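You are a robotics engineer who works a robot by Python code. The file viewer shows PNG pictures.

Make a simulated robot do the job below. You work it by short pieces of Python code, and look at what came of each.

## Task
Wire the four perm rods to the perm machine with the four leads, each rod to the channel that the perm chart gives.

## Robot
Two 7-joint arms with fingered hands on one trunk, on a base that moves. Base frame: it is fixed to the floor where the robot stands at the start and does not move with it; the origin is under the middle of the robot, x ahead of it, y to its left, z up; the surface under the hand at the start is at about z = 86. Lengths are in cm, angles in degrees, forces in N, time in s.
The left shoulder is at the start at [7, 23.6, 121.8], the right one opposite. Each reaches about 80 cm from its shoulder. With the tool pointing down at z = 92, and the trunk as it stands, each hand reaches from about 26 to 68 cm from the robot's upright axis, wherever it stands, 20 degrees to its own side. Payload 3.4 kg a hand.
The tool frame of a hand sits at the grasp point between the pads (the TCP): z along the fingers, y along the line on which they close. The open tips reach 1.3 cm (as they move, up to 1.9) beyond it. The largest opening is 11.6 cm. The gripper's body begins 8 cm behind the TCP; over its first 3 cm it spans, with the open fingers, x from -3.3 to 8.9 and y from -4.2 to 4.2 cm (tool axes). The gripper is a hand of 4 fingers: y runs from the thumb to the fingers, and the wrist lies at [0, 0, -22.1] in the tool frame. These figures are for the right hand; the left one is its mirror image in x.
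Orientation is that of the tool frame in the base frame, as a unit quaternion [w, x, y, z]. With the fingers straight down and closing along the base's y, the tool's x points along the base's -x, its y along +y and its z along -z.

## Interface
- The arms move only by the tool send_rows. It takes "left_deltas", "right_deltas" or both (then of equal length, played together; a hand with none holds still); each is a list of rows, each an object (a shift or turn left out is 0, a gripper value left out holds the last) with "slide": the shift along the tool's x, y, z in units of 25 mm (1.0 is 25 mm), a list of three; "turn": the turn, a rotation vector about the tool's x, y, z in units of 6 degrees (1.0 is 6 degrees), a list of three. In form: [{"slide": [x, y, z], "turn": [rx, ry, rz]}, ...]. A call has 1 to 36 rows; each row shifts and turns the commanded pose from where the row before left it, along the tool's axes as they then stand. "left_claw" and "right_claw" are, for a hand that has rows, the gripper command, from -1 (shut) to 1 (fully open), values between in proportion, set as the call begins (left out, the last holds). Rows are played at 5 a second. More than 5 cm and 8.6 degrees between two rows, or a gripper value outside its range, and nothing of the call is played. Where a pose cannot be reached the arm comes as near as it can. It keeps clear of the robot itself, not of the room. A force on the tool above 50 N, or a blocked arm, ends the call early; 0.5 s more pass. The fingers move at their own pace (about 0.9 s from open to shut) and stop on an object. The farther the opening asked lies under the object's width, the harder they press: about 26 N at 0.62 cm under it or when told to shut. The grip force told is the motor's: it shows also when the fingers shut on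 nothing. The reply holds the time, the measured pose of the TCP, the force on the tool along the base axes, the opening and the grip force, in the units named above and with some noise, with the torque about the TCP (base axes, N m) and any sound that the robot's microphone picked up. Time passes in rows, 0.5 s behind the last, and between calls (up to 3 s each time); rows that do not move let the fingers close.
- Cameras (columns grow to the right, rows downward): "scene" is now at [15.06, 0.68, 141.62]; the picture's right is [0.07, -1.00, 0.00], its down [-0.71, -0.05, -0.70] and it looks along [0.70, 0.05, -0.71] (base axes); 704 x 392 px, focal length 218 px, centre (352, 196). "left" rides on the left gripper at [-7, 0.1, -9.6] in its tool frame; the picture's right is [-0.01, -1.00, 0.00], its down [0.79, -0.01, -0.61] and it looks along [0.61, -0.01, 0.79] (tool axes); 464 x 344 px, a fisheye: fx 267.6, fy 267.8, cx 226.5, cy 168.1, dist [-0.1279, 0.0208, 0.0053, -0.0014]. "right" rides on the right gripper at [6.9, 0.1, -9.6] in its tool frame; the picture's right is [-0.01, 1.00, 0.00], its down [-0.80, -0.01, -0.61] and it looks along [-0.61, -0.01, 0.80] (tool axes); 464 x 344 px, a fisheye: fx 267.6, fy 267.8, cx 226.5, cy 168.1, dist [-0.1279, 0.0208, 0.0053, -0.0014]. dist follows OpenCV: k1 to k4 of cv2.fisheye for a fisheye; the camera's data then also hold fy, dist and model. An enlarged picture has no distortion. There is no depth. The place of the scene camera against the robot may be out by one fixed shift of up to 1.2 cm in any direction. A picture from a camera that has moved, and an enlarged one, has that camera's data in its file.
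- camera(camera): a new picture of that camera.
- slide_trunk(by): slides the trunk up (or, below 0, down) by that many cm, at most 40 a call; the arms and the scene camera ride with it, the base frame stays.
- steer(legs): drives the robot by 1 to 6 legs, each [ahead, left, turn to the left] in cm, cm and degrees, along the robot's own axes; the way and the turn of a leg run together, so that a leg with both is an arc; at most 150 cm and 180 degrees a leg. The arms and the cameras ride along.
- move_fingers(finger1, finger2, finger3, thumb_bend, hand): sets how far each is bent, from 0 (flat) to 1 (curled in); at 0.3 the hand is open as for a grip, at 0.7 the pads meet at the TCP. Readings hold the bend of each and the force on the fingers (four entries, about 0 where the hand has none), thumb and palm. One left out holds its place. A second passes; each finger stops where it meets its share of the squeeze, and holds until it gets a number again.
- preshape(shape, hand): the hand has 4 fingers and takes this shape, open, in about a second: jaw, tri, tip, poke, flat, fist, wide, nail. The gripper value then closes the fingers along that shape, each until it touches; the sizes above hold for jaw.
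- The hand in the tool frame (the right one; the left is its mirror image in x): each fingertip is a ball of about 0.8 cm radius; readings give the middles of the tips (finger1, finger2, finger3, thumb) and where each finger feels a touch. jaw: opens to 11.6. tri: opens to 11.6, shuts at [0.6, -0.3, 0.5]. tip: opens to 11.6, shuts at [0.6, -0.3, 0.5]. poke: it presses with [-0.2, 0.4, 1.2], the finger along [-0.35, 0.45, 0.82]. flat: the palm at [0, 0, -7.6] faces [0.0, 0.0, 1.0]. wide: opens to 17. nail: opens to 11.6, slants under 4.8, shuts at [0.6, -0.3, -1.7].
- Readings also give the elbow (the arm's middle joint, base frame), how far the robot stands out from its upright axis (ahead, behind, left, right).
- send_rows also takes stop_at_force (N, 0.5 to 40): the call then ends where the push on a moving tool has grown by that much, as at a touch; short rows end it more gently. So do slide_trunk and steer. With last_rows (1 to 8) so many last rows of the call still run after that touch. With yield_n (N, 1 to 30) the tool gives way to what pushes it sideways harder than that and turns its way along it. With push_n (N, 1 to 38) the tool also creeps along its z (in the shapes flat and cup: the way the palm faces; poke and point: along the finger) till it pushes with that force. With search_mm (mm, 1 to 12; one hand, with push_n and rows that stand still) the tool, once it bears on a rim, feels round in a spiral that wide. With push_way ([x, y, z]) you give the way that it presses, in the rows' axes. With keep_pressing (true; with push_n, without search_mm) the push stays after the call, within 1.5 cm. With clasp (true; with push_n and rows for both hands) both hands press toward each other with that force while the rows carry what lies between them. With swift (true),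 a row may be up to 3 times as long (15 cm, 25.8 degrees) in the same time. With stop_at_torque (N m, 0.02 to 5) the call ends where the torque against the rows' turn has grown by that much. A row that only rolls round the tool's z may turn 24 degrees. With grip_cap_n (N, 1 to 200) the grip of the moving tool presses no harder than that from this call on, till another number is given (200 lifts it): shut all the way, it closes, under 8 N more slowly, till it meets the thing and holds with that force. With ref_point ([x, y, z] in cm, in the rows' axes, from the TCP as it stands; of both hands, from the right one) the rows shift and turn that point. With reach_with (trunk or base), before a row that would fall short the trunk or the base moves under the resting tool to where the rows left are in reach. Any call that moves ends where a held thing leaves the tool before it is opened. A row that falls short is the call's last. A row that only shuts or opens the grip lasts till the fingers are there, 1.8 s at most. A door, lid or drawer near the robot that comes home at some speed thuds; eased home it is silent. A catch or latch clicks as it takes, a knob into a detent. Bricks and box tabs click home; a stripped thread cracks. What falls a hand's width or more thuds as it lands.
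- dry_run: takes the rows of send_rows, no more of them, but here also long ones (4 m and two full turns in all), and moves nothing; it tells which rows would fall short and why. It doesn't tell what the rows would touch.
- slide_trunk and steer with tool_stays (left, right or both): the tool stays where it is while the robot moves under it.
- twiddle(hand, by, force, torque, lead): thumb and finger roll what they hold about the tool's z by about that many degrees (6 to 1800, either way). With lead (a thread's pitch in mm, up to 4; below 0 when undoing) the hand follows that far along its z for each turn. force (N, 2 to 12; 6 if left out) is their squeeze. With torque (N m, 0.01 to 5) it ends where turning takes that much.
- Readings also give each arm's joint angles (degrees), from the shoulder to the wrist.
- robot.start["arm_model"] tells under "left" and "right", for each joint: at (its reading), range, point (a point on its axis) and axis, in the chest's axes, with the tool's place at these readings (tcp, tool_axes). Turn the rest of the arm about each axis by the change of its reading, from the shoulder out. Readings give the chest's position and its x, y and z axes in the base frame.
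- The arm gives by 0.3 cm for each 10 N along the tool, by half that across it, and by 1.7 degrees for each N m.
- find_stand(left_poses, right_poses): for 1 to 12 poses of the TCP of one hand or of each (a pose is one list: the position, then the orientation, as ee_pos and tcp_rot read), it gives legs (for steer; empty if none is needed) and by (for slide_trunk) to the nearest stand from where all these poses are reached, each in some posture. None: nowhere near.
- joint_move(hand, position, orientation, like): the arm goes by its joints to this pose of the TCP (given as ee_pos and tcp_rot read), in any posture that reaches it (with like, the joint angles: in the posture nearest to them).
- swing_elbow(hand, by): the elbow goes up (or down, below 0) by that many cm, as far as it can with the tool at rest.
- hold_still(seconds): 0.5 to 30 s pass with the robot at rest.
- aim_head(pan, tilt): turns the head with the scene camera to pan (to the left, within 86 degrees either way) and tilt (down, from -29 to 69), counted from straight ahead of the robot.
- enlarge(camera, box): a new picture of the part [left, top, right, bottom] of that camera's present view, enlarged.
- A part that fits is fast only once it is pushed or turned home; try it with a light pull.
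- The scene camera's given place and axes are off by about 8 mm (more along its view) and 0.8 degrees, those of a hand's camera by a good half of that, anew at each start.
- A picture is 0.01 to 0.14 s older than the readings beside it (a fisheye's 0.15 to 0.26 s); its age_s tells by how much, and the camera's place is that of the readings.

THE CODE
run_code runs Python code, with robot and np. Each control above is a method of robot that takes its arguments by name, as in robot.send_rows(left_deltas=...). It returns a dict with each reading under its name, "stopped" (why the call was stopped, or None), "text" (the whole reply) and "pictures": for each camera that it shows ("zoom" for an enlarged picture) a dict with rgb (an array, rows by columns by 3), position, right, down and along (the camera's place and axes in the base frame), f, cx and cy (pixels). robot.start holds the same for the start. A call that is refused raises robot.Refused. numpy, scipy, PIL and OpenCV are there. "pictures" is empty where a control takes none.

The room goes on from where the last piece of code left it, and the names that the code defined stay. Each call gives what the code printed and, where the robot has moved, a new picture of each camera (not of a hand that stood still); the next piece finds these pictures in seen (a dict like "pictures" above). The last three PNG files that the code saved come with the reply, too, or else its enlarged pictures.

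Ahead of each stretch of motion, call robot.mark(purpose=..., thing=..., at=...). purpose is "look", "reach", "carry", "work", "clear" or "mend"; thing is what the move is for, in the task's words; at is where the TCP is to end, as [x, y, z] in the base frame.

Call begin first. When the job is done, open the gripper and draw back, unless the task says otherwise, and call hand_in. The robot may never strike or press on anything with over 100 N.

Request:
begin()

```text
The code runs in /workdir/runs/start0.
clock: 0.0
left_ee_pos: [35.28, 21.13, 123.07]
left_tcp_rot: [0.0, -0.001, 1.0, 0.0]
left_wrist_force: [-0.6, -1.1, 0.1]
left_wrist_torque: [0.02, -0.01, -0.02]
left_width: 11.57
left_grip_force: 0.1
left_shape: jaw
left_bend: [0.3, 0.3, 0.3, 0.3]
left_finger forces: [0.1, 0.0, 0.1, 0.0, 0.0, 0.0]
left_fingertips: [[-1.87, 6.63, 0.49], [1.96, 6.61, 0.55], [1.97, -6.59, 0.56], [-1.9, -6.57, 0.45]]
left_joint angles: [119.3, 56.1, -77.7, 113.3, -57.9, 115.2, -23.5]
left_elbow: [22.08, 44.91, 130.98]
right_ee_pos: [52.46, -22.02, 126.16]
right_tcp_rot: [0.0, 0.0, 1.0, 0.0]
right_wrist_force: [-0.9, 0.3, 0.2]
right_wrist_torque: [0.01, -0.01, 0.04]
right_width: 11.59
right_grip_force: 0.0
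right_shape: jaw
right_bend: [0.3, 0.3, 0.3, 0.3]
right_finger forces: [0.0, 0.1, 0.1, 0.0, 0.0, 0.1]
right_fingertips: [[1.98, 6.6, 0.52], [-1.9, 6.66, 0.47], [-1.89, -6.64, 0.48], [1.93, -6.6, 0.48]]
right_joint angles: [121.1, 31.1, -91.1, 62.3, -72.3, 115.2, 124.9]
right_elbow: [28.48, -34.99, 134.7]
trunk travel left (down, up): [-72.5, 21.5]
robot x, y, heading: [0.11, 0.06, 0.2]
stands out: [57.5, 26.3, 51.6, 41.6]
chest position: [0.29, -0.01, 121.91]
chest axes: [[1.0, 0.0, -0.0027], [0.0, 1.0, -0.0002], [0.0027, 0.0002, 1.0]]
head pan, tilt: [3.8, 45.2]
at 0 s; pictures: scene, right, left
```

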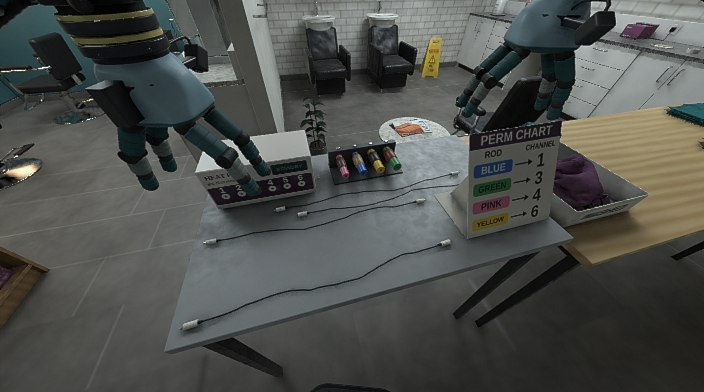

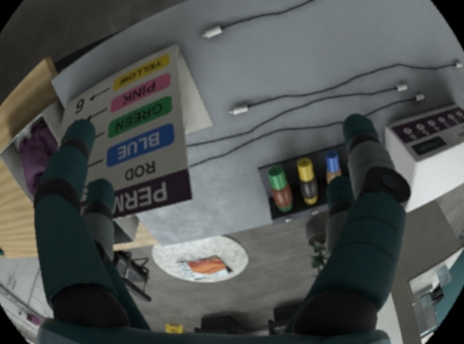

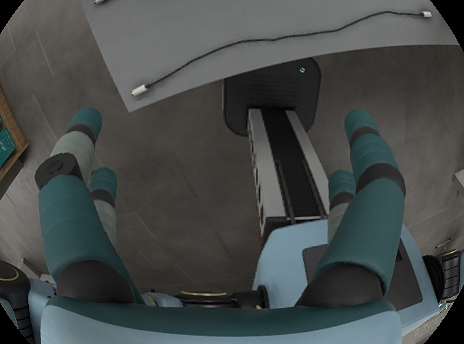

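```python
from PIL import Image
import json
s=robot.start
print(s.keys())
for k,v in s['pictures'].items():
    print(k,{a:b for a,b in v.items() if a!='rgb'})
print(s['arm_model'])
z=robot.enlarge(camera='scene',box=[185,115,335,225])
z=robot.enlarge(camera='scene',box=[315,130,425,200])
z=robot.enlarge(camera='scene',box=[440,110,580,250])
print(z.keys(), {a:b for a,b in z['pictures']['zoom'].items() if a!='rgb'}, z['pictures']['zoom']['rgb'].shape)
```

```text
dict_keys(['stopped', 'text', 'clock', 'left_ee_pos', 'left_tcp_rot', 'left_wrist_force', 'left_wrist_torque', 'left_width', 'left_grip_force', 'left_shape', 'left_bend', 'left_finger forces', 'left_fingertips', 'left_joint angles', 'left_elbow', 'right_ee_pos', 'right_tcp_rot', 'right_wrist_force', 'right_wrist_torque', 'right_width', 'right_grip_force', 'right_shape', 'right_bend', 'right_finger forces', 'right_fingertips', 'right_joint angles', 'right_elbow', 'trunk travel left (down, up)', 'robot x, y, heading', 'stands out', 'chest position', 'chest axes', 'head pan, tilt', 'pictures', 'arm_model'])
scene {'position': array([ 15.06,   0.68, 141.62]), 'right': array([ 0.0666, -0.9978,  0.    ]), 'down': array([-0.7103, -0.0475, -0.7023]), 'along': array([ 0.7008,  0.0468, -0.7119]), 'f': 217.8, 'cx': 352.0, 'cy': 196.0, 'age_s': 0.042}
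right {'position': array([ 45.43, -22.05, 135.74]), 'right': array([8.e-03, 1.e+00, 6.e-04]), 'down': array([ 0.7959, -0.0067,  0.6054]), 'along': array([ 0.6054, -0.0044, -0.7959]), 'f': 267.6, 'cx': 226.5, 'cy': 168.1, 'fy': 267.8, 'dist': array([-0.1279,  0.0208,  0.0053, -0.0014]), 'model': 'fisheye', 'age_s': 0.197}
left {'position': array([ 42.48,  21.37, 132.6 ]), 'right': array([ 0.0115, -0.9999,  0.0014]), 'down': array([-0.7941, -0.0083,  0.6077]), 'along': array([-0.6076, -0.0081, -0.7941]), 'f': 267.6, 'cx': 226.5, 'cy': 168.1, 'fy': 267.8, 'dist': array([-0.1279,  0.0208,  0.0053, -0.0014]), 'model': 'fisheye', 'age_s': 0.221}
{'left': {'at': [119.3, 56.05, -77.68, 113.31, -57.94, 115.19, -23.45], 'range': [[-66.0, 170.0], [-23.0, 147.0], [-147.0, 147.0], [2.0, 144.0], [-164.0, 164.0], [-115.0, 115.0], [-172.0, 172.0]], 'point': [[6.67, 16.89, 0.03], [6.67, 23.58, 0.03], [10.66, 30.39, 2.29], [21.69, 44.7, 9.22], [27.14, 38.21, 14.77], [34.55, 21.1, 23.59], [34.58, 21.09, 18.09]], 'axis': [[0.0, -1.0, -0.0002], [-0.4918, -0.0002, 0.8707], [-0.4862, -0.8295, -0.2748], [0.6346, -0.119, -0.7636], [-0.3593, 0.8294, -0.4278], [0.9168, 0.3994, 0.0045], [-0.0051, 0.0004, 1.0]], 'slides': [False, False, False, False, False, False, False], 'tcp': [34.67, 21.09, 1.45], 'tool_axes': [[-1.0, -0.0016, -0.0051], [-0.0016, 1.0, -0.0004], [0.0051, -0.0004, -1.0]]}, 'right': {'at': [121.13, 31.11, -91.13, 62.25, -72.33, 115.22, 124.85], 'range': [[-66.0, 170.0], [-23.0, 147.0], [-147.0, 147.0], [2.0, 144.0], [-164.0, 164.0], [-115.0, 115.0], [-172.0, 172.0]], 'point': [[6.67, -16.95, 0.02], [6.67, -23.64, 0.02], [12.67, -27.88, 3.67], [27.97, -35.31, 12.9], [36.42, -32.75, 17.87], [51.7, -22.08, 26.73], [51.72, -22.08, 21.23]], 'axis': [[0.0, -1.0, -0.0002], [0.5194, 0.0002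, -0.8546], [0.7317, -0.5167, 0.4446], [-0.5105, 0.0167, 0.8597], [0.7404, 0.517, 0.4296], [-0.5716, 0.8206, -0.0024], [0.0046, 0.0003, -1.0]], 'slides': [False, False, False, False, False, False, False], 'tcp': [51.8, -22.07, 4.59], 'tool_axes': [[-1.0, -0.0001, -0.0046], [-0.0001, 1.0, 0.0003], [0.0046, 0.0003, -1.0]]}}
dict_keys(['stopped', 'text', '2.80 times; it has an f, cx and cy of its own', 'pictures']) {'position': array([ 15.06,   0.68, 141.62]), 'right': array([ 0.0666, -0.9978,  0.    ]), 'down': array([-0.7103, -0.0475, -0.7023]), 'along': array([ 0.7008,  0.0468, -0.7119]), 'f': 609.8, 'cx': -90.4, 'cy': 240.8, 'age_s': 0.042} (392, 704, 3)
at 0 s; pictures: 002_zoom.png, 003_zoom.png, 004_zoom.png
```

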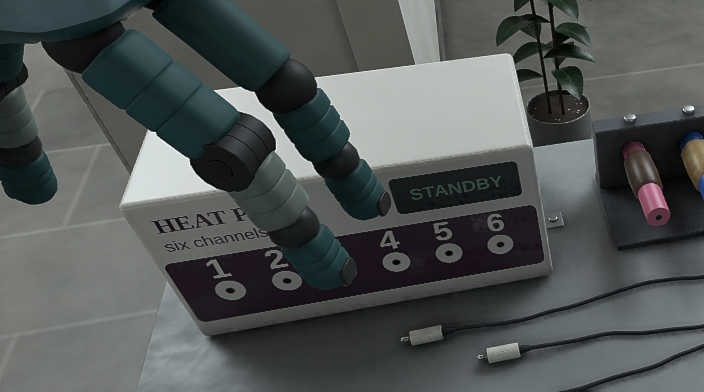

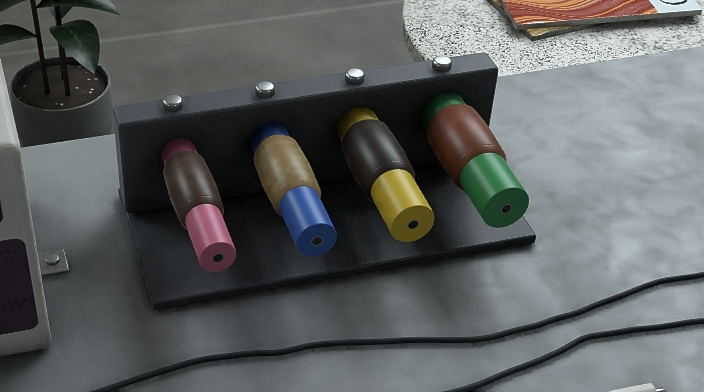

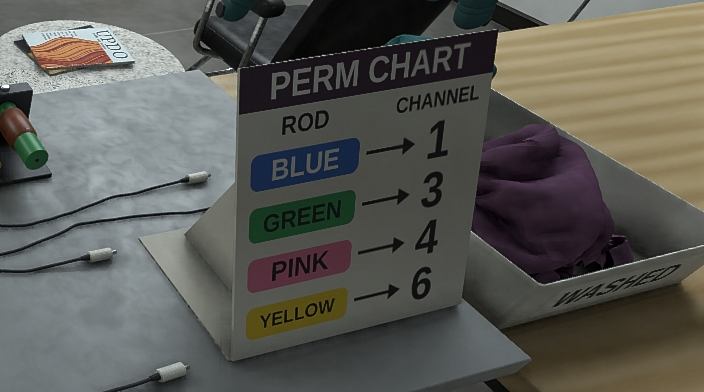

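```python
import cv2
def show(pics, name, cols=2):
    ims=[p if isinstance(p,np.ndarray) else p['rgb'] for p in pics]
    h=max(i.shape[0] for i in ims); w=max(i.shape[1] for i in ims)
    rows=(len(ims)+cols-1)//cols
    out=np.zeros((rows*h,cols*w,3),np.uint8)
    for k,i in enumerate(ims):
        r,c=divmod(k,cols); out[r*h:r*h+i.shape[0],c*w:c*w+i.shape[1]]=i
    Image.fromarray(out).save(name)
def zoom(cam,box):
    return robot.enlarge(camera=cam,box=[int(round(b)) for b in box])['pictures']['zoom']
def zc(cam,u,v,w=112):
    h=w*392/704 if cam=='scene' else w*344/464
    return zoom(cam,[u-w/2,v-h/2,u+w/2,v+h/2])
Z={}
Z['a']=zc('scene',290,212,80)
Z['b']=zc('scene',215,242,80)
Z['c']=zc('scene',195,325,80)
Z['d']=zc('scene',440,188,80)
Z['e']=zc('scene',440,243,80)
Z['f']=zc('scene',280,180,100)
show([Z[k] for k in 'abcdef'],'z.png')
for k,v in Z.items(): print(k,v['f'],v['cx'],v['cy'],v['rgb'].shape)
```

```text
a 1916.4 897.6 55.2 (392, 704, 3)
b 1916.4 1557.6 -208.8 (392, 704, 3)
c 1916.4 1733.6 -939.2 (392, 704, 3)
d 1916.4 -422.4 266.4 (392, 704, 3)
e 1916.4 -422.4 -217.6 (392, 704, 3)
f 1524.4 856.0 308.0 (392, 704, 3)
at 0 s; pictures: z.png
```

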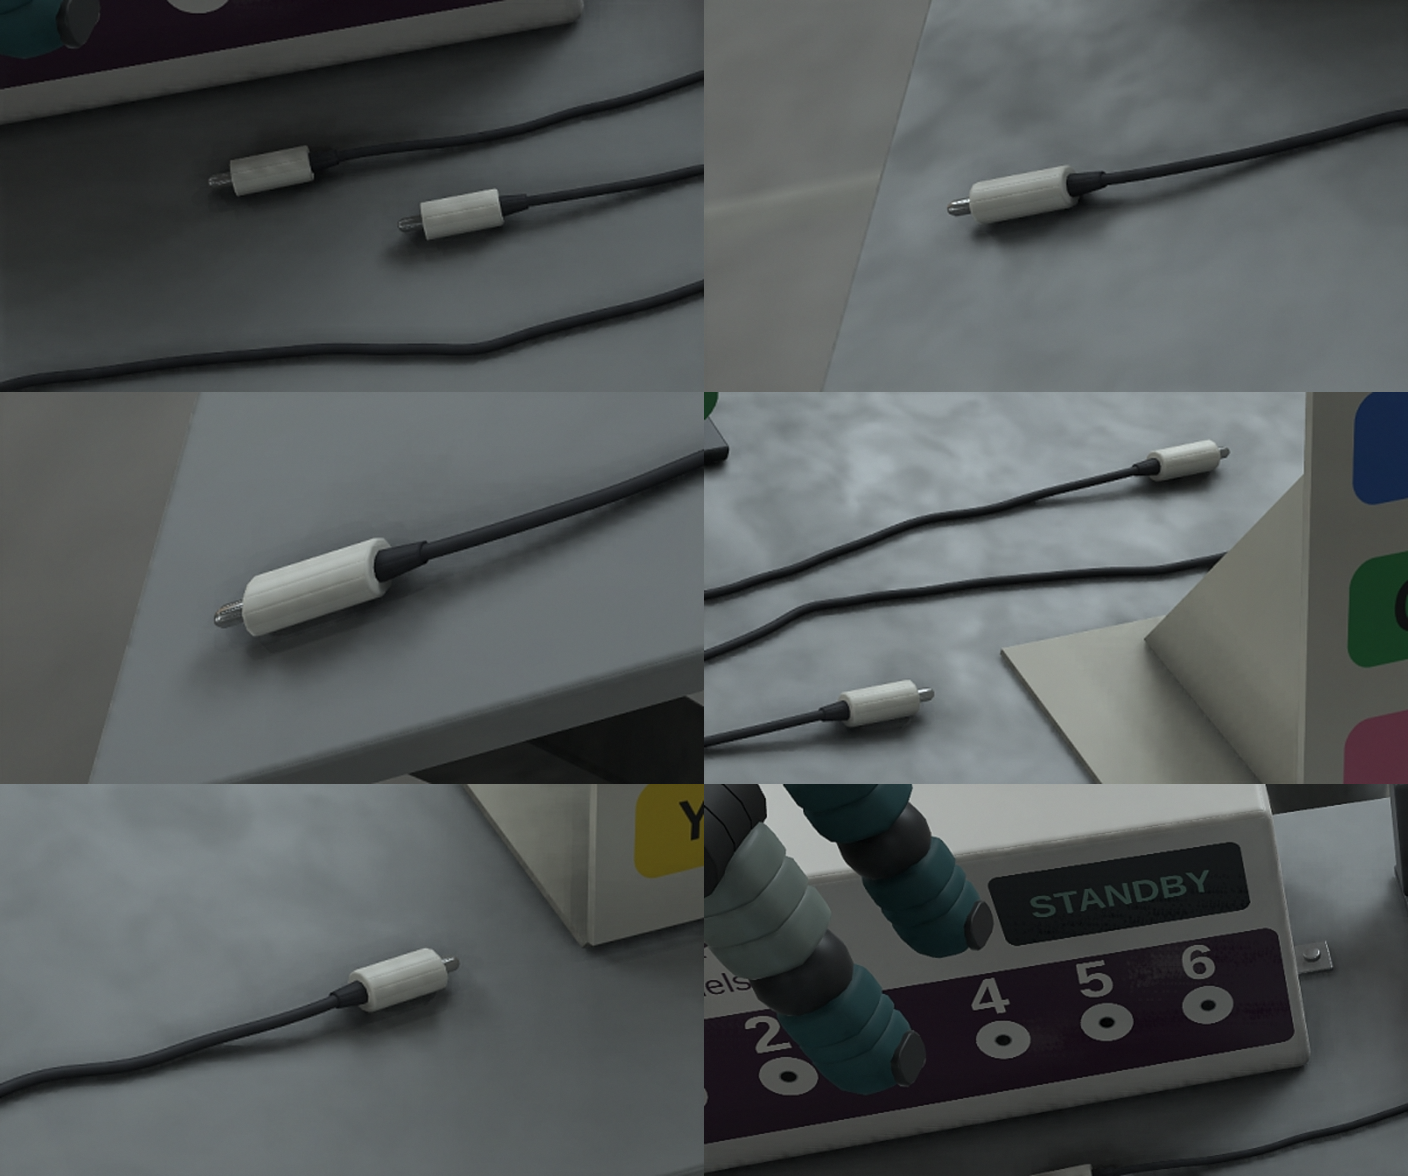

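```python
R={}
R['a']=zc('right',300,180,110)
R['b']=zc('right',420,130,88)
R['c']=zc('right',420,85,88)
R['d']=zc('right',225,70,130)
show([R[k] for k in 'abcd'],'z.png')
for k,v in R.items(): print(k,{a:b for a,b in v.items() if a!='rgb'},v['rgb'].shape)
L={}
L['a']=zc('left',140,90,80)
L['b']=zc('left',424,30,80)
L['c']=zc('left',100,30,80)
show([L[k] for k in 'abc'],'z2.png')
for k,v in L.items(): print(k,{a:b for a,b in v.items() if a!='rgb'},v['rgb'].shape)
```

```text
a {'position': array([ 45.43, -22.05, 135.74]), 'right': array([8.e-03, 1.e+00, 6.e-04]), 'down': array([ 0.7959, -0.0067,  0.6054]), 'along': array([ 0.6054, -0.0044, -0.7959]), 'f': 960.5, 'cx': -66.6, 'cy': 181.6, 'age_s': 0.197} (464, 464, 3)
b {'position': array([ 45.43, -22.05, 135.74]), 'right': array([8.e-03, 1.e+00, 6.e-04]), 'down': array([ 0.7959, -0.0067,  0.6054]), 'along': array([ 0.6054, -0.0044, -0.7959]), 'f': 476.8, 'cx': -314.4, 'cy': 353.5, 'age_s': 0.197} (464, 464, 3)
c {'position': array([ 45.43, -22.05, 135.74]), 'right': array([8.e-03, 1.e+00, 6.e-04]), 'down': array([ 0.7959, -0.0067,  0.6054]), 'along': array([ 0.6054, -0.0044, -0.7959]), 'f': 241.7, 'cx': -54.7, 'cy': 518.3, 'age_s': 0.197} (464, 464, 3)
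d {'position': array([ 45.43, -22.05, 135.74]), 'right': array([8.e-03, 1.e+00, 6.e-04]), 'down': array([ 0.7959, -0.0067,  0.6054]), 'along': array([ 0.6054, -0.0044, -0.7959]), 'f': 788.2, 'cx': 237.7, 'cy': 567.7, 'age_s': 0.197} (464, 464, 3)
a {'position': array([ 42.48,  21.37, 132.6 ]), 'right': array([ 0.0115, -0.9999,  0.0014]), 'down': array([-0.7941, -0.0083,  0.6077]), 'along': array([-0.6076, -0.0081, -0.7941]), 'f': 1146.3, 'cx': 669.1, 'cy': 623.6, 'age_s': 0.221} (464, 464, 3)
b {'position': array([ 42.48,  21.37, 132.6 ]), 'right': array([ 0.0115, -0.9999,  0.0014]), 'down': array([-0.7941, -0.0083,  0.6077]), 'along': array([-0.6076, -0.0081, -0.7941]), 'f': 289.7, 'cx': -157.4, 'cy': 621.0, 'age_s': 0.221} (464, 464, 3)
c {'position': array([ 42.48,  21.37, 132.6 ]), 'right': array([ 0.0115, -0.9999,  0.0014]), 'down': array([-0.7941, -0.0083,  0.6077]), 'along': array([-0.6076, -0.0081, -0.7941]), 'f': 677.7, 'cx': 715.2, 'cy': 749.6, 'age_s': 0.221} (464, 464, 3)
at 0 s; pictures: z.png, z2.png
```

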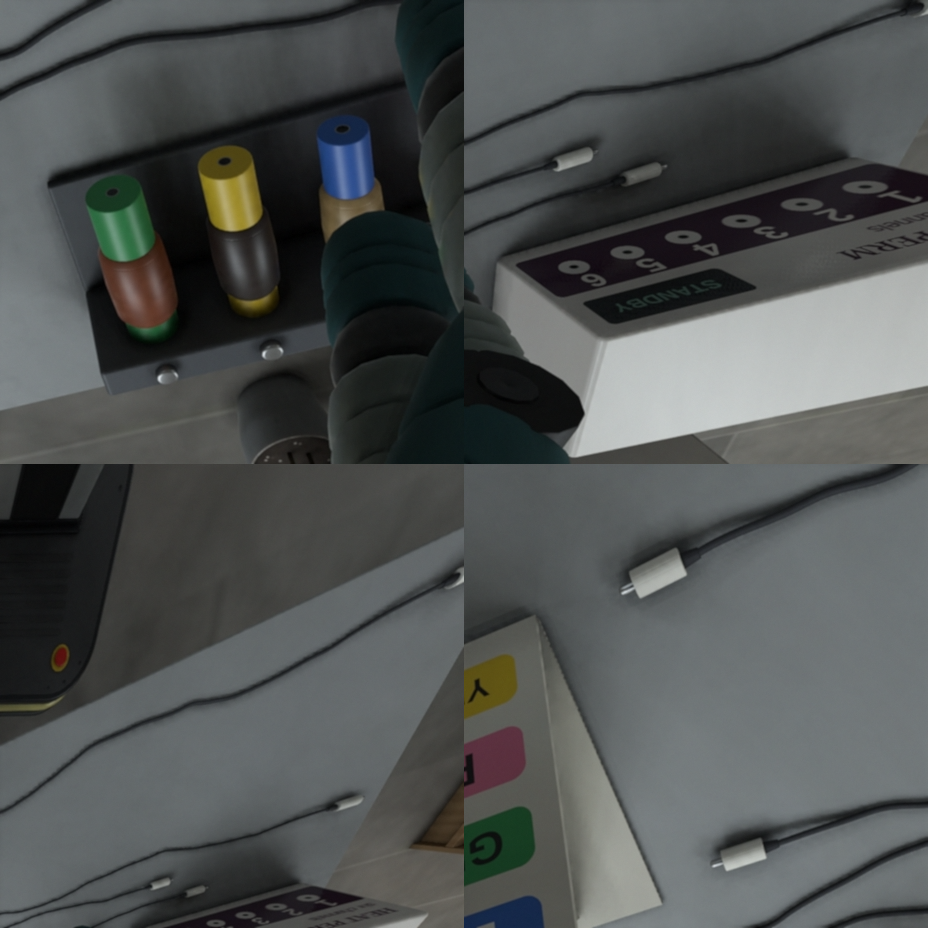

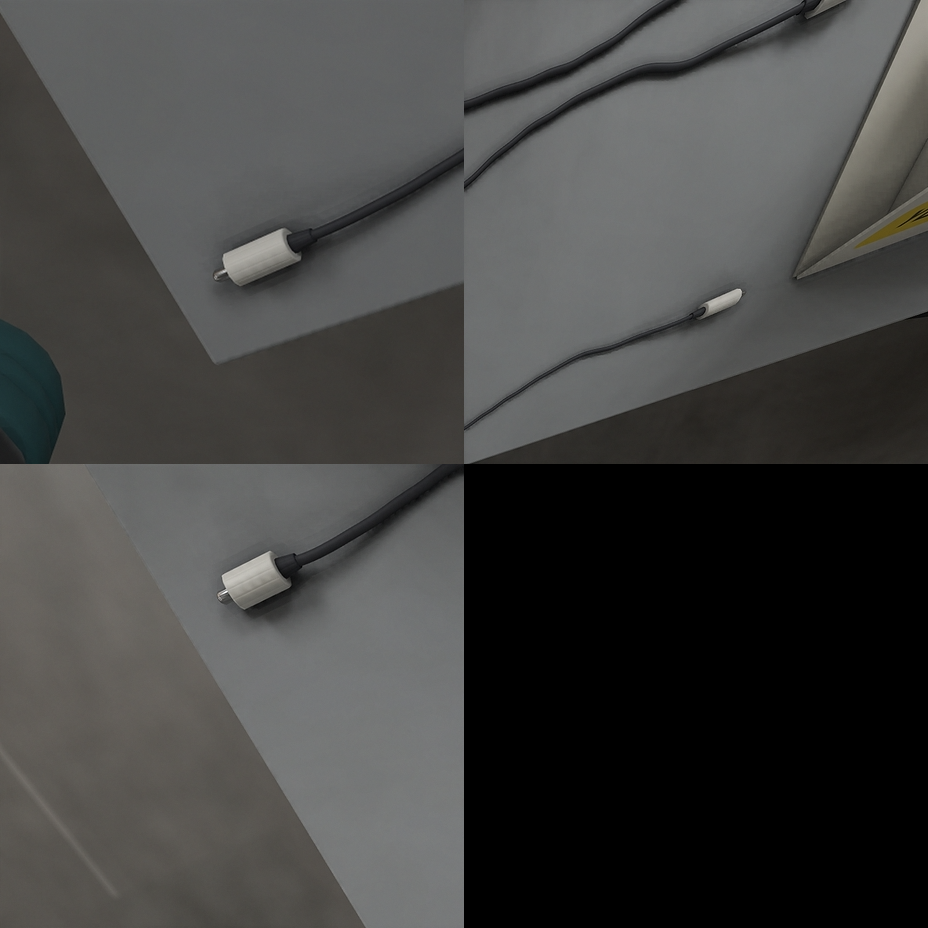

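```python
from scipy.spatial.transform import Rotation as Rot
from scipy.optimize import least_squares
np.set_printoptions(precision=2,suppress=True,linewidth=150)
def ray(p,u,v):
    if p.get('model')=='fisheye':
        K=np.array([[p['f'],0,p['cx']],[0,p['fy'],p['cy']],[0,0,1]])
        x,y=cv2.fisheye.undistortPoints(np.array([[[u,v]]],float),K,np.array(p['dist'],float))[0,0]
    else:
        x,y=(u-p['cx'])/p['f'],(v-p['cy'])/p['f']
    d=x*np.array(p['right'])+y*np.array(p['down'])+np.array(p['along'])
    return np.array(p['position'],float),d/np.linalg.norm(d)
def proj(p,X):
    d=np.array(X,float)-p['position']
    c=np.array([d@p['right'],d@p['down'],d@p['along']])
    if p.get('model')=='fisheye':
        r=np.hypot(c[0],c[1]); th=np.arctan2(r,c[2]); k=p['dist']
        td=th*(1+k[0]*th**2+k[1]*th**4+k[2]*th**6+k[3]*th**8)
        return np.array([p['cx']+p['f']*td*c[0]/r,p['cy']+p['fy']*td*c[1]/r])
    return np.array([p['cx']+p['f']*c[0]/c[2],p['cy']+p['f']*c[1]/c[2]])
def onz(p,u,v,z):
    o,d=ray(p,u,v); return o+d*(z-o[2])/d[2]
def tri(obs):
    A=np.zeros((3,3));b=np.zeros(3);rs=[ray(*o) for o in obs]
    for o,d in rs:
        M=np.eye(3)-np.outer(d,d);A+=M;b+=M@o
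    X=np.linalg.solve(A,b)
    return X,np.array([np.linalg.norm(np.cross(X-o,d)) for o,d in rs])
Z['m']=zoom('scene',[185,115,335,225]); Z['r']=zoom('scene',[315,130,425,200]); Z['ch']=zoom('scene',[440,110,580,250])
T={
'A_l':[(Z['a'],272,170),(R['b'],177,174)],
'B_l':[(Z['a'],461,214),(R['b'],109,159)],
'C_l':[(Z['b'],319,195),(R['c'],346,803-464),(L['c'],256,580-464)],
'D_l':[(Z['c'],316,194),(L['a'],262,257)],
'C_r':[(Z['d'],177,311),(R['d'],279,390)],
'D_r':[(Z['e'],402,196),(R['d'],194,109),(L['b'],722-464,302)],
's6':[(Z['f'],1207-704,1005-784),(R['b'],110,267)],
's5':[(Z['f'],1107-704,1022-784),(R['b'],163,252)],
's4':[(Z['f'],1003-704,1040-784),(R['b'],219,237)],
's2':[(Z['f'],788-704,1076-784),(R['b'],338,204)],
's1':[(Z['m'],230,290),(R['b'],401,187)],
'green':[(Z['r'],506,208),(R['a'],112,192)],
'yellow':[(Z['r'],413,224),(R['a'],224,161)],
'blue':[(Z['r'],317,240),(R['a'],342,129)],
'bolt_g':[(Z['r'],442,63),(R['a'],167,376)],
'bolt_y':[(Z['r'],354,76),(R['a'],272,351)],
'rack_fr':[(Z['r'],535,236),(R['a'],49,185)],
'mach_tfr':[(Z['m'],528,141),(R['b'],604-464,340)],
'mach_bfr':[(Z['m'],551,273),(R['b'],497-464,266)],
'chart_fl':[(Z['ch'],230,360),(R['d'],537-464,617-464),(L['b'],797-464,277)],
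'chart_bl':[(Z['ch'],139,238),(R['d'],662-464,903-464)],
}
P={}
for k,o in T.items():
    X,e=tri(o);P[k]=X;print(k,X,e)
```

```text
A_l [60.52 27.   87.35] [0.33 0.33]
B_l [59.04 19.54 87.21] [0.29 0.29]
C_l [46.83 43.78 86.93] [0.47 0.54 0.27]
D_l [26.17 37.27 87.32] [0.12 0.12]
C_r [ 67.8  -19.37  87.03] [0.13 0.13]
D_r [ 51.63 -24.36  86.28] [0.3  0.14 0.26]
s6 [68.31 21.17 91.99] [0.3 0.3]
s5 [66.71 25.61 92.02] [0.34 0.34]
s4 [65.17 30.15 92.01] [0.34 0.34]
s2 [61.99 39.1  92.1 ] [0.41 0.41]
s1 [60.46 43.62 92.1 ] [0.43 0.43]
green [ 79.73 -11.86  91.98] [0.17 0.17]
yellow [77.61 -5.74 91.96] [0.2 0.2]
blue [75.49  0.4  91.99] [0.23 0.23]
bolt_g [91.56 -7.76 95.47] [0.12 0.12]
bolt_y [89.48 -1.59 95.4 ] [0.17 0.17]
rack_fr [ 82.82 -14.84  87.26] [0.18 0.18]
mach_tfr [ 70.02  17.33 102.52] [0.44 0.44]
mach_bfr [70.85 17.58 86.28] [0.05 0.05]
chart_fl [ 53.76 -31.22  85.89] [0.4  0.22 0.39]
chart_bl [ 71.65 -24.92  86.52] [0.11 0.11]
at 0 s; pictures: 018_zoom.png, 019_zoom.png, 020_zoom.png
```

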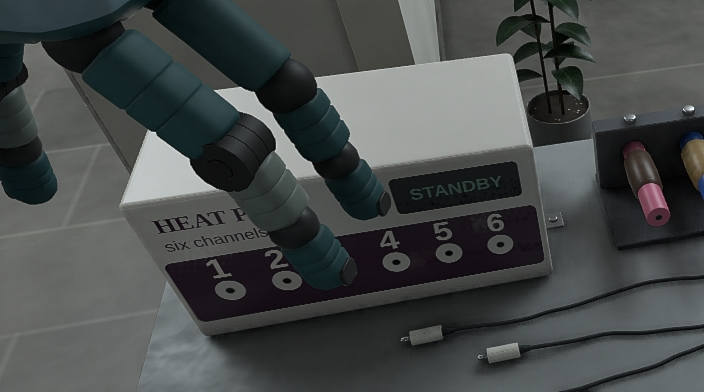

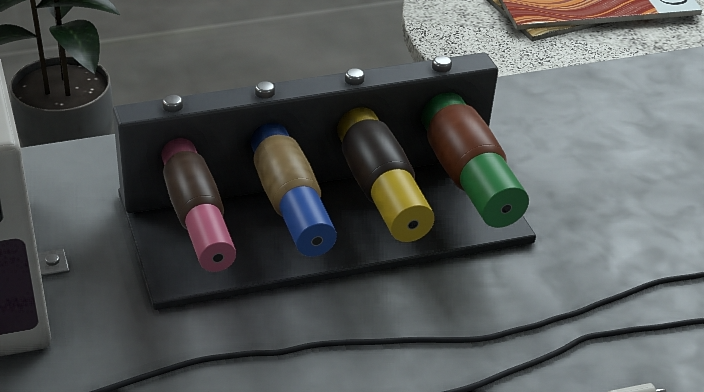

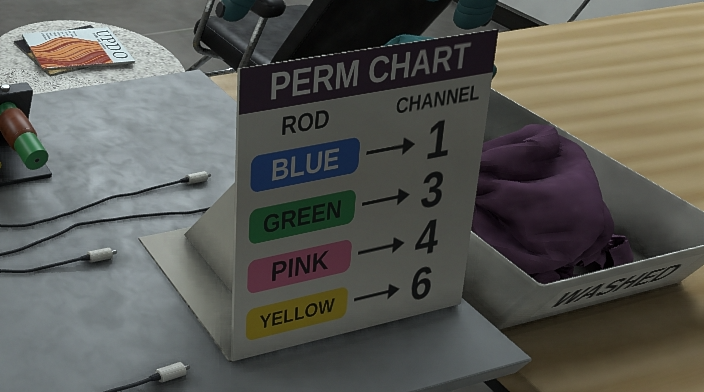

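```python
TH=np.radians(19.2)
U=np.array([np.cos(TH),np.sin(TH),0]);V=np.array([-np.sin(TH),np.cos(TH),0]);W=np.array([0,0,1.])
MT=np.array([U,V,W])
def t_(X): return MT@np.array(X,float)
def b_(x): return MT.T@np.array(x,float)
for k in P: print(k,t_(P[k]))
def projN(p,X):
    d=X-p['position']
    c=np.stack([d@p['right'],d@p['down'],d@p['along']],-1)
    if p.get('model')=='fisheye':
        r=np.hypot(c[...,0],c[...,1])+1e-9; th=np.arctan2(r,c[...,2]); k=p['dist']
        td=th*(1+k[0]*th**2+k[1]*th**4+k[2]*th**6+k[3]*th**8)
        return np.stack([p['cx']+p['f']*td*c[...,0]/r,p['cy']+p['fy']*td*c[...,1]/r],-1)
    return np.stack([p['cx']+p['f']*c[...,0]/c[...,2],p['cy']+p['f']*c[...,1]/c[...,2]],-1)
def ortho(p,z=86.5,u0=25,u1=95,v0=-90,v1=40,s=10,grid=10):
    uu,vv=np.meshgrid(np.arange(u1,u0,-1/s),np.arange(v1,v0,-1/s),indexing='ij')
    X=uu[...,None]*U+vv[...,None]*V+z*W
    q=projN(p,X).astype(np.float32)
    im=cv2.remap(p['rgb'],q[...,0],q[...,1],cv2.INTER_CUBIC).copy()
    if grid:
        for u in np.arange(np.ceil(u0/grid)*grid,u1,grid):
            y=int((u1-u)*s);im[y,::4]=(255,255,0);cv2.putText(im,'%g'%u,(2,y-2),0,.4,(255,255,0))
        for v in np.arange(np.ceil(v0/grid)*grid,v1,grid):
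            x=int((v1-v)*s)
            if x<im.shape[1]: im[::4,x]=(255,255,0);cv2.putText(im,'%g'%v,(x+2,12),0,.4,(255,255,0))
    return im
S0=robot.start['pictures']
big=zoom('scene',[150,100,620,362])
show([ortho(big),ortho(S0['right'])],'z.png',cols=1)
R['e']=zc('right',150,170,200)
show([R['e']],'z2.png',cols=1)
print('A_r',t_(onz(Z['d'],481,67,87.0)))
```

```text
A_l [66.03  5.6  87.35]
B_l [62.18 -0.96 87.21]
C_l [58.62 25.94 86.93]
D_l [36.97 26.59 87.32]
C_r [ 57.66 -40.59  87.03]
D_r [ 40.75 -39.99  86.28]
s6 [71.48 -2.47 91.99]
s5 [71.42  2.24 92.02]
s4 [71.46  7.04 92.01]
s2 [71.39 16.54 92.1 ]
s1 [71.44 21.31 92.1 ]
green [ 71.39 -37.42  91.98]
yellow [ 71.4  -30.94  91.96]
blue [ 71.42 -24.45  91.99]
bolt_g [ 83.91 -37.43  95.47]
bolt_y [ 83.98 -30.93  95.4 ]
rack_fr [ 73.33 -41.25  87.26]
mach_tfr [ 71.82  -6.66 102.52]
mach_bfr [72.69 -6.7  86.28]
chart_fl [ 40.5  -47.16  85.89]
chart_bl [ 59.47 -47.09  86.52]
A_r [ 67.76 -60.78  87.  ]
at 0 s; pictures: z.png, z2.png
```

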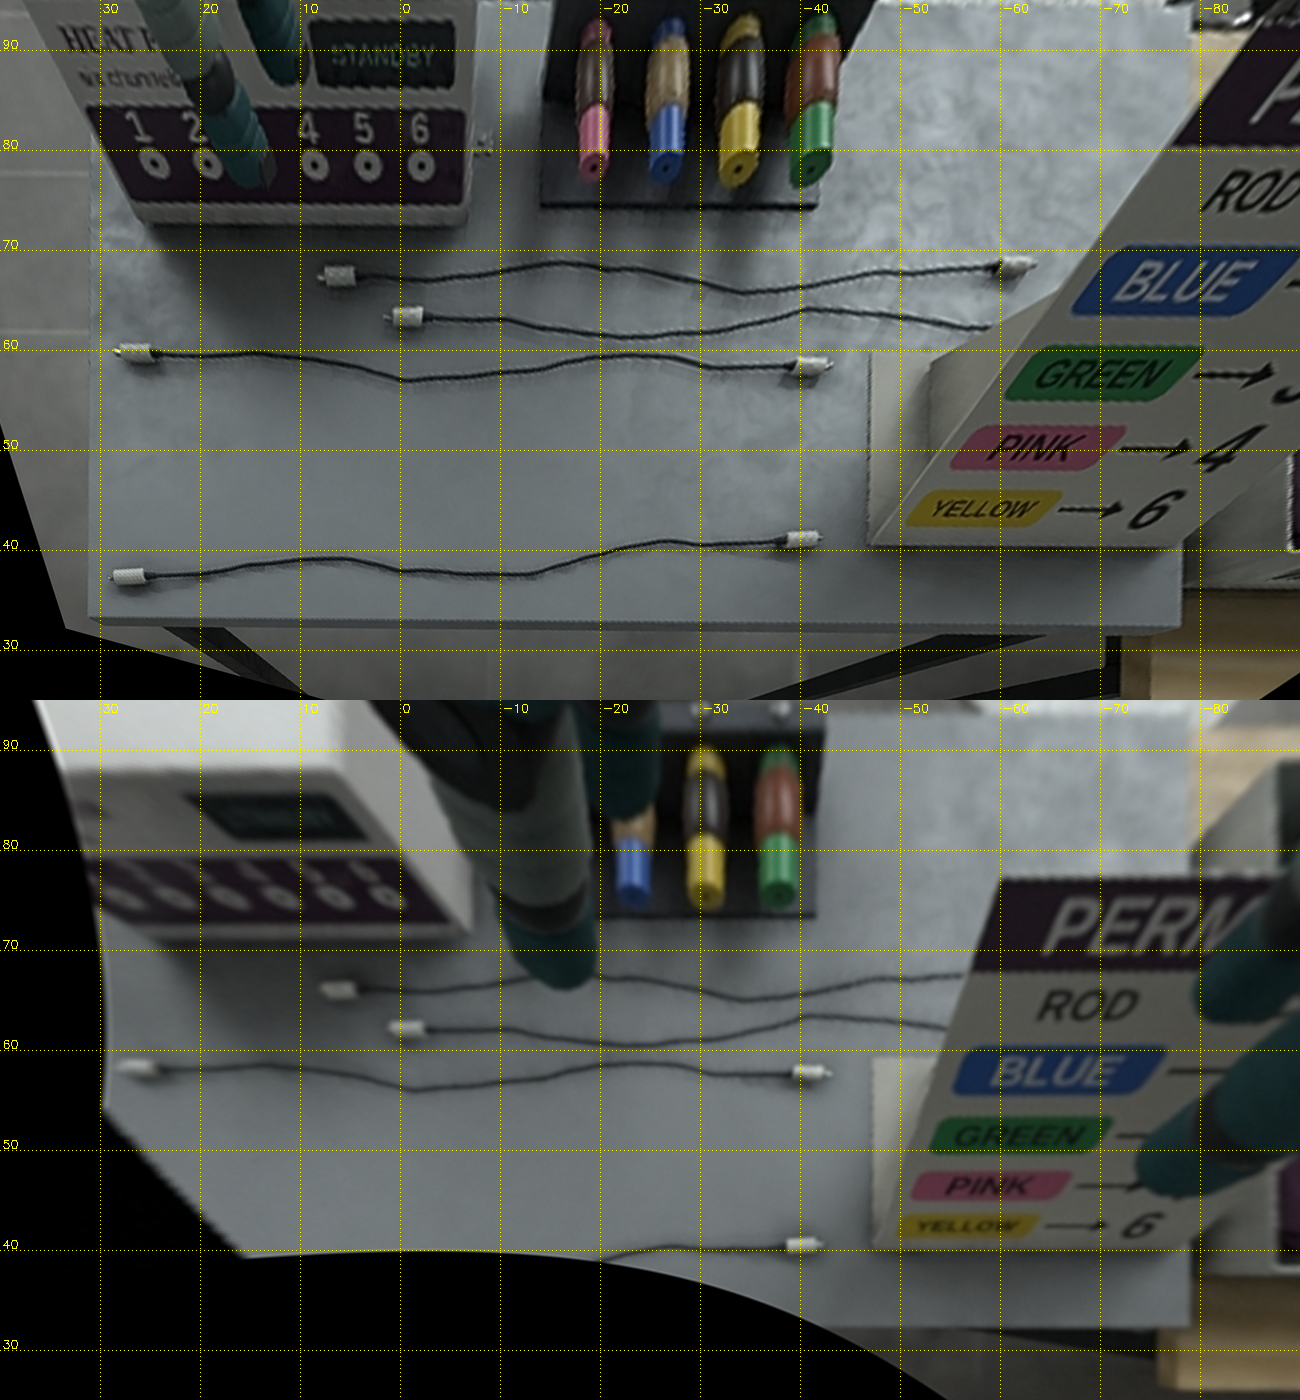

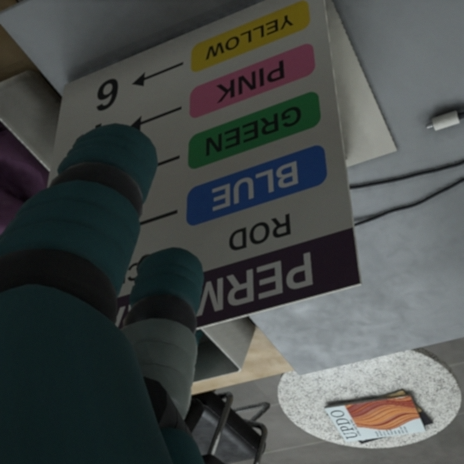

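```python
X,e=tri([(Z['ch'],238,68),(R['e'],361,284)]);print('chart top left',t_(X),e)
def tilt_R(yaw,tilt,hand,cam='top'):
    # plug axis (pin direction) a = yaw in table frame (0=u, 90=+v); fingers lean toward pin by tilt from straight down
    y=np.radians(yaw);t=np.radians(tilt)
    a=np.cos(y)*U+np.sin(y)*V
    z=np.sin(t)*a-np.cos(t)*W
    up=np.cos(t)*a+np.sin(t)*W
    c=up if cam=='top' else -up   # side of camera
    x=c if hand=='right' else -c
    return np.stack([x,np.cross(z,x),z],1)
def R2q(Rm):
    q=Rot.from_matrix(Rm).as_quat();return [q[3],q[0],q[1],q[2]]
def q2R(q): return Rot.from_quat([q[1],q[2],q[3],q[0]]).as_matrix()
AM=robot.start['arm_model']
def fk(hand,q,chest_p,chest_R):
    m=AM[hand];Rm=np.eye(3);t=np.zeros(3);pts=[]
    for i in range(7):
        p=np.array(m['point'][i]);ax=np.array(m['axis'][i]);ax=ax/np.linalg.norm(ax)
        pts.append(Rm@p+t)
        Ri=Rot.from_rotvec(ax*np.radians(q[i]-m['at'][i])).as_matrix()
        t=t+Rm@(p-Ri@p);Rm=Rm@Ri
    tcp=Rm@np.array(m['tcp'])+t
    Rt=Rm@np.array(m['tool_axes']).T
    return chest_p+chest_R@tcp,chest_R@Rt,np.array([chest_p+chest_R@p for p in pts])
s=robot.start
for h in('left','right'):
    p,Rm,pts=fk(h,s[h+'_joint angles'],np.array(s['chest position']),np.array(s['chest axes']).T)
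    print(p,s[h+'_ee_pos'],np.linalg.norm(pts[3]-pts[1]),np.linalg.norm(pts[5]-pts[3]));print(pts)
def ik(hand,p,Rt,chest_p,chest_R,q0,elb=None,w=0.01):
    rg=np.array(AM[hand]['range'])
    def f(q):
        a,Rm,pts=fk(hand,q,chest_p,chest_R)
        r=[(a-p),Rot.from_matrix(Rm@Rt.T).as_rotvec()*30,(q-q0)*w*0.1]
        if elb is not None: r.append([(pts[3][2]-elb)*0.3])
        return np.concatenate(r)
    o=least_squares(f,np.clip(q0,rg[:,0]+.1,rg[:,1]-.1),bounds=(rg[:,0],rg[:,1]))
    return o.x,np.linalg.norm(o.fun[:6]),fk(hand,o.x,chest_p,chest_R)[2]
LP=[list(b_(p))+R2q(tilt_R(y,35,'left')) for p,y in [((37,26.6,86.9),90),((58.6,26,86.9),90),((62.2,-1,86.9),90),((66,5.6,86.9),90),((69.8,21.3,92),0),((69.8,-2.5,92),0)]]
RP=[list(b_(p))+R2q(tilt_R(y,35,'right')) for p,y in [((40.7,-40,86.9),-90),((57.7,-40.6,86.9),-90),((67,-50,86.9),-90),((69.8,-37.4,92),0),((69.8,-18,92),0)]]
r=robot.find_stand(left_poses=[[float(x) for x in p] for p in LP],right_poses=[[float(x) for x in p] for p in RP]);print(r['text'])
```

```text
chart top left [ 55.41 -47.03 112.75] [0.05 0.05]
[ 34.96  21.1  123.26] [35.28, 21.13, 123.07] 27.497518275042832 30.476858579692948
[[  6.96  16.88 121.92]
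 [  6.96  23.57 121.92]
 [ 10.95  30.38 124.16]
 [ 21.99  44.71 131.05]
 [ 27.46  38.23 136.59]
 [ 34.92  21.13 145.4 ]
 [ 34.93  21.11 139.9 ]]
[ 52.09 -22.04 126.35] [52.46, -22.02, 126.16] 27.491409057185965 30.486399147710543
[[  6.96 -16.96 121.92]
 [  6.96 -23.65 121.92]
 [ 12.97 -27.89 125.55]
 [ 28.3  -35.31 134.73]
 [ 36.76 -32.74 139.68]
 [ 52.06 -22.05 148.49]
 [ 52.06 -22.05 142.99]]
legs: [[30.0, 7.5, 0.0]]
by: 10.0
at 0 s; pictures: scene
```

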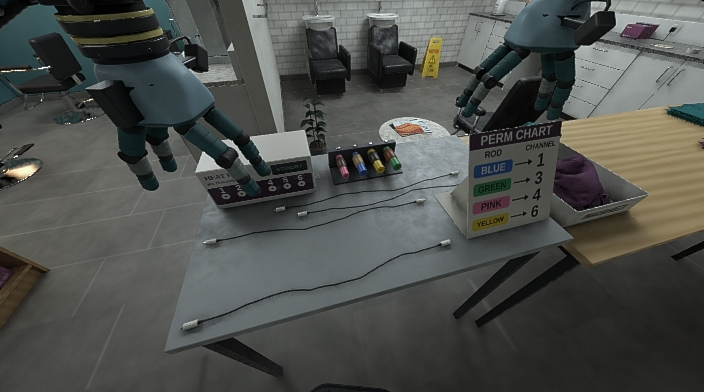

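```python
print('left leg foot',t_(onz(S0['scene'],281,375,0)),'right leg foot',t_(onz(S0['scene'],456,317,0)))
for z in (15,25,35): print('base front',z,onz(S0['scene'],350,386,z),onz(S0['left'],225,125,z),onz(S0['left'],320,70,z))
def chest_at(u,v,z=121.9): return b_((u+0.2,v,z)),MT.T
for tilt in (40,):
  for (su,sv,sz) in [(14,-8,121.9),(14,-8,130)]:
    cp,cR=chest_at(su,sv,sz)
    print('stand',su,sv,sz)
    for h,lst in (('left',[((37,26.6,86.9),90),((58.6,26,86.9),90),((62.2,-1,86.9),90),((66,5.6,86.9),90),((69.8,21.3,92),0),((69.8,-2.5,92),0)]),('right',[((40.7,-40,86.9),-90),((57.7,-40.6,86.9),-90),((67,-50,86.9),-90),((69.8,-37.4,92),0),((69.8,-18,92),0)])):
        for p,y in lst:
            q0=np.array([50,30,-50,80,-60,60,0 if y==0 else -60.]) if h=='left' else np.array([50,30,-50,80,-60,60,0 if y==0 else -60.])
            q,e,pts=ik(h,b_(p),tilt_R(y,tilt,h),cp,cR,q0,elb=sz-8)
            print(h,p,y,q.round(0),round(e,2),'elbow',t_(pts[3]).round(0))
```

```text
left leg foot [36.37 26.8   0.  ] right leg foot [ 36.19 -73.94   0.  ]
base front 15 [22.76  2.07 15.  ] [-20.5   21.23  15.  ] [ 12.04 -23.9   15.  ]
base front 25 [22.15  1.96 25.  ] [-15.15  21.24  25.  ] [ 14.63 -20.05  25.  ]
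base front 35 [21.54  1.85 35.  ] [-9.79 21.25 35.  ] [ 17.22 -16.2   35.  ]
stand 14 -8 121.9
left (37, 26.6, 86.9) 90 [  50.   70.  -99.  142. -143.  114.   79.] 0.0 elbow [ 30.  40. 114.]
left (58.6, 26, 86.9) 90 [  68.   47.  -94.   99. -131.  106.   55.] 0.0 elbow [ 40.  34. 114.]
left (62.2, -1, 86.9) 90 [  74.   -9. -104.   51. -114.  107.   62.] 0.0 elbow [ 46.   9. 114.]
left (66, 5.6, 86.9) 90 [  74.    1. -102.   52. -119.  104.   55.] 0.0 elbow [ 47.  13. 114.]
left (69.8, 21.3, 92) 0 [  48.   66.  -65.  111. -142.   55.  -35.] 0.0 elbow [ 32.  40. 114.]
left (69.8, -2.5, 92) 0 [  72.   28.  -93.  101. -148.   74.   -7.] 0.0 elbow [ 45.  26. 114.]
right (40.7, -40, 86.9) -90 [  63.   60. -105.  135. -134.  114.   82.] 0.0 elbow [ 35. -54. 114.]
right (57.7, -40.6, 86.9) -90 [  68.   46.  -96.  101. -130.  107.   58.] 0.0 elbow [ 40. -49. 114.]
right (67, -50, 86.9) -90 [  68.   44.  -90.   73. -135.   95.   36.] 0.0 elbow [ 41. -48. 114.]
right (69.8, -37.4, 92) 0 [  48.   66.  -65.  111. -142.   55.  -35.] 0.0 elbow [ 32. -56. 114.]
right (69.8, -18, 92) 0 [  70.   36.  -91.  106. -148.   72.  -10.] 0.0 elbow [ 43. -45. 114.]
stand 14 -8 130
left (37, 26.6, 86.9) 90 [  68.   55. -130.  127. -140.   98.   92.] 0.0 elbow [ 36.  37. 122.]
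left (58.6, 26, 86.9) 90 [  73.   38. -115.   86. -125.   89.   63.] 0.0 elbow [ 43.  30. 122.]
left (62.2, -1, 86.9) 90 [  72.  -23. -142.   30.  -82.   87.   58.] 0.51 elbow [ 44.   3. 121.]
left (66, 5.6, 86.9) 90 [  75.  -17. -147.   30.  -78.   82.   52.] 0.28 elbow [ 45.   6. 121.]
left (69.8, 21.3, 92) 0 [  58.   62.  -90.  102. -152.   43.  -21.] 0.0 elbow [ 34.  38. 122.]
left (69.8, -2.5, 92) 0 [  74.   22. -109.   91. -151.   63.    5.] 0.0 elbow [ 46.  23. 122.]
right (40.7, -40, 86.9) -90 [  71.   47. -128.  121. -132.   97.   92.] 0.0 elbow [ 39. -50. 122.]
right (57.7, -40.6, 86.9) -90 [  73.   37. -116.   88. -124.   91.   65.] 0.0 elbow [ 43. -46. 122.]
right (67, -50, 86.9) -90 [  74.   32. -117.   58. -119.   76.   43.] 0.0 elbow [ 44. -44. 122.]
right (69.8, -37.4, 92) 0 [  58.   62.  -90.  102. -152.   43.  -22.] 0.0 elbow [ 34. -54. 122.]
right (69.8, -18, 92) 0 [  73.   31. -108.   96. -153.   61.    3.] 0.0 elbow [ 44. -43. 122.]
at 0 s; pictures: none, as the robot has not moved
```

```python
goal=b_((14.5,-8,0));d=goal[:2]-np.array([0.11,0.06]);th=19.0
a=np.radians(0.2+th/2);leg=[d[0]*np.cos(a)+d[1]*np.sin(a),-d[0]*np.sin(a)+d[1]*np.cos(a),th]
print(leg)
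robot.mark(purpose='reach',thing='the leads on the table',at=[float(x) for x in b_((49.7,13,123))])
r=robot.steer(legs=[[float(x) for x in leg]]);print(r['text']);last=r
```

```text
[np.float64(15.502985324801603), np.float64(-5.537702903711207), 19.0]
clock: 1.7
left_ee_pos: [42.32, 28.64, 123.2]
left_tcp_rot: [0.001, -0.169, 0.986, -0.001]
left_wrist_force: [-0.2, -0.2, -0.1]
left_wrist_torque: [-0.02, 0.02, -0.02]
left_width: 11.57
left_grip_force: 0.1
left_shape: jaw
left_bend: [0.3, 0.3, 0.3, 0.3]
left_finger forces: [0.0, 0.0, 0.0, 0.1, 0.0, 0.1]
left_fingertips: [[-1.87, 6.63, 0.49], [1.96, 6.61, 0.55], [1.97, -6.59, 0.56], [-1.9, -6.57, 0.45]]
left_joint angles: [119.4, 56.2, -77.6, 113.5, -57.8, 115.2, -23.4]
left_elbow: [22.33, 46.68, 131.13]
right_ee_pos: [72.65, -6.36, 126.48]
right_tcp_rot: [0.001, -0.168, 0.986, 0.0]
right_wrist_force: [0.7, 0.1, 0.4]
right_wrist_torque: [0.01, 0.01, -0.05]
right_width: 11.59
right_grip_force: 0.0
right_shape: jaw
right_bend: [0.3, 0.3, 0.3, 0.3]
right_finger forces: [0.1, 0.0, 0.0, 0.0, 0.0, 0.0]
right_fingertips: [[1.98, 6.6, 0.52], [-1.9, 6.66, 0.47], [-1.89, -6.64, 0.48], [1.93, -6.6, 0.48]]
right_joint angles: [121.3, 31.2, -91.1, 62.4, -72.2, 115.4, 125.0]
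right_elbow: [54.69, -26.89, 134.76]
trunk travel left (down, up): [-72.5, 21.5]
robot x, y, heading: [16.1, -3.22, 19.1]
stands out: [57.0, 26.3, 51.6, 41.6]
chest position: [16.41, -2.73, 121.8]
chest axes: [[0.9438, 0.3305, -0.0001], [-0.3305, 0.9438, -0.0005], [0.0, 0.0005, 1.0]]
head pan, tilt: [3.8, 45.2]
at 2 s; pictures: scene, right, left
```

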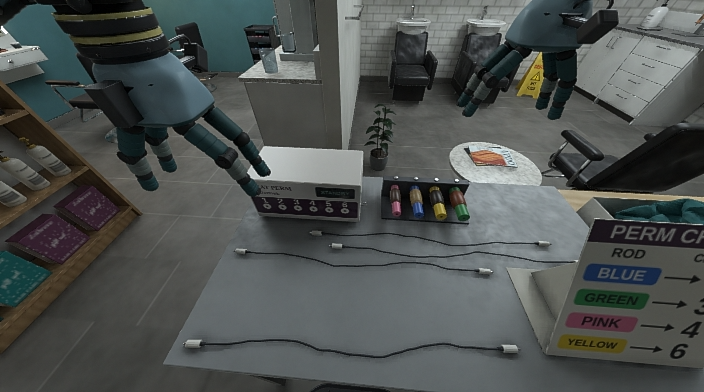

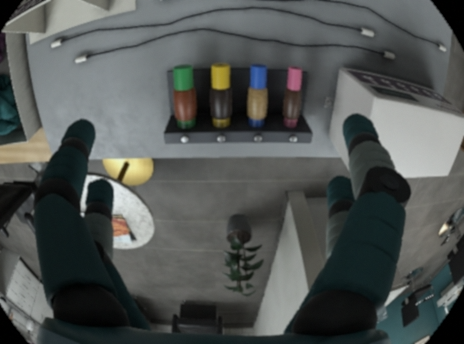

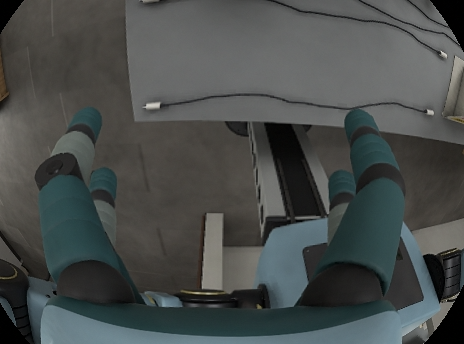

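```python
S1=dict(seen)
def zat(cam,X,w,pic=None):
    p=(pic or seen)[cam];u,v=proj(p,X);return zc(cam,u,v,w)
Z1={}
Z1['m']=zoom('scene',[250,172,368,238]);Z1['r']=zoom('scene',[368,168,486,234])
show([Z1['m'],Z1['r']],'z.png',cols=1)
R1={}
R1['r']=zc('right',238,100,150);R1['m']=zc('right',390,80,100);R1['p']=zc('right',80,55,80);R1['q']=zc('right',380,45,80)
show([R1[k] for k in 'rmpq'],'z2.png')
for k,X in (('Al',P['A_l']),('Cl',P['C_l']),('Dl',P['D_l']),('Cr',P['C_r']),('Dr',P['D_r']),('Ar',b_((67.8,-60.8,87)))):
    Z1[k]=zat('scene',X,70)
show([Z1[k] for k in ('Al','Cl','Dl','Cr','Dr','Ar')],'z3.png')
```

```text
at 2 s; pictures: z.png, z2.png, z3.png
```

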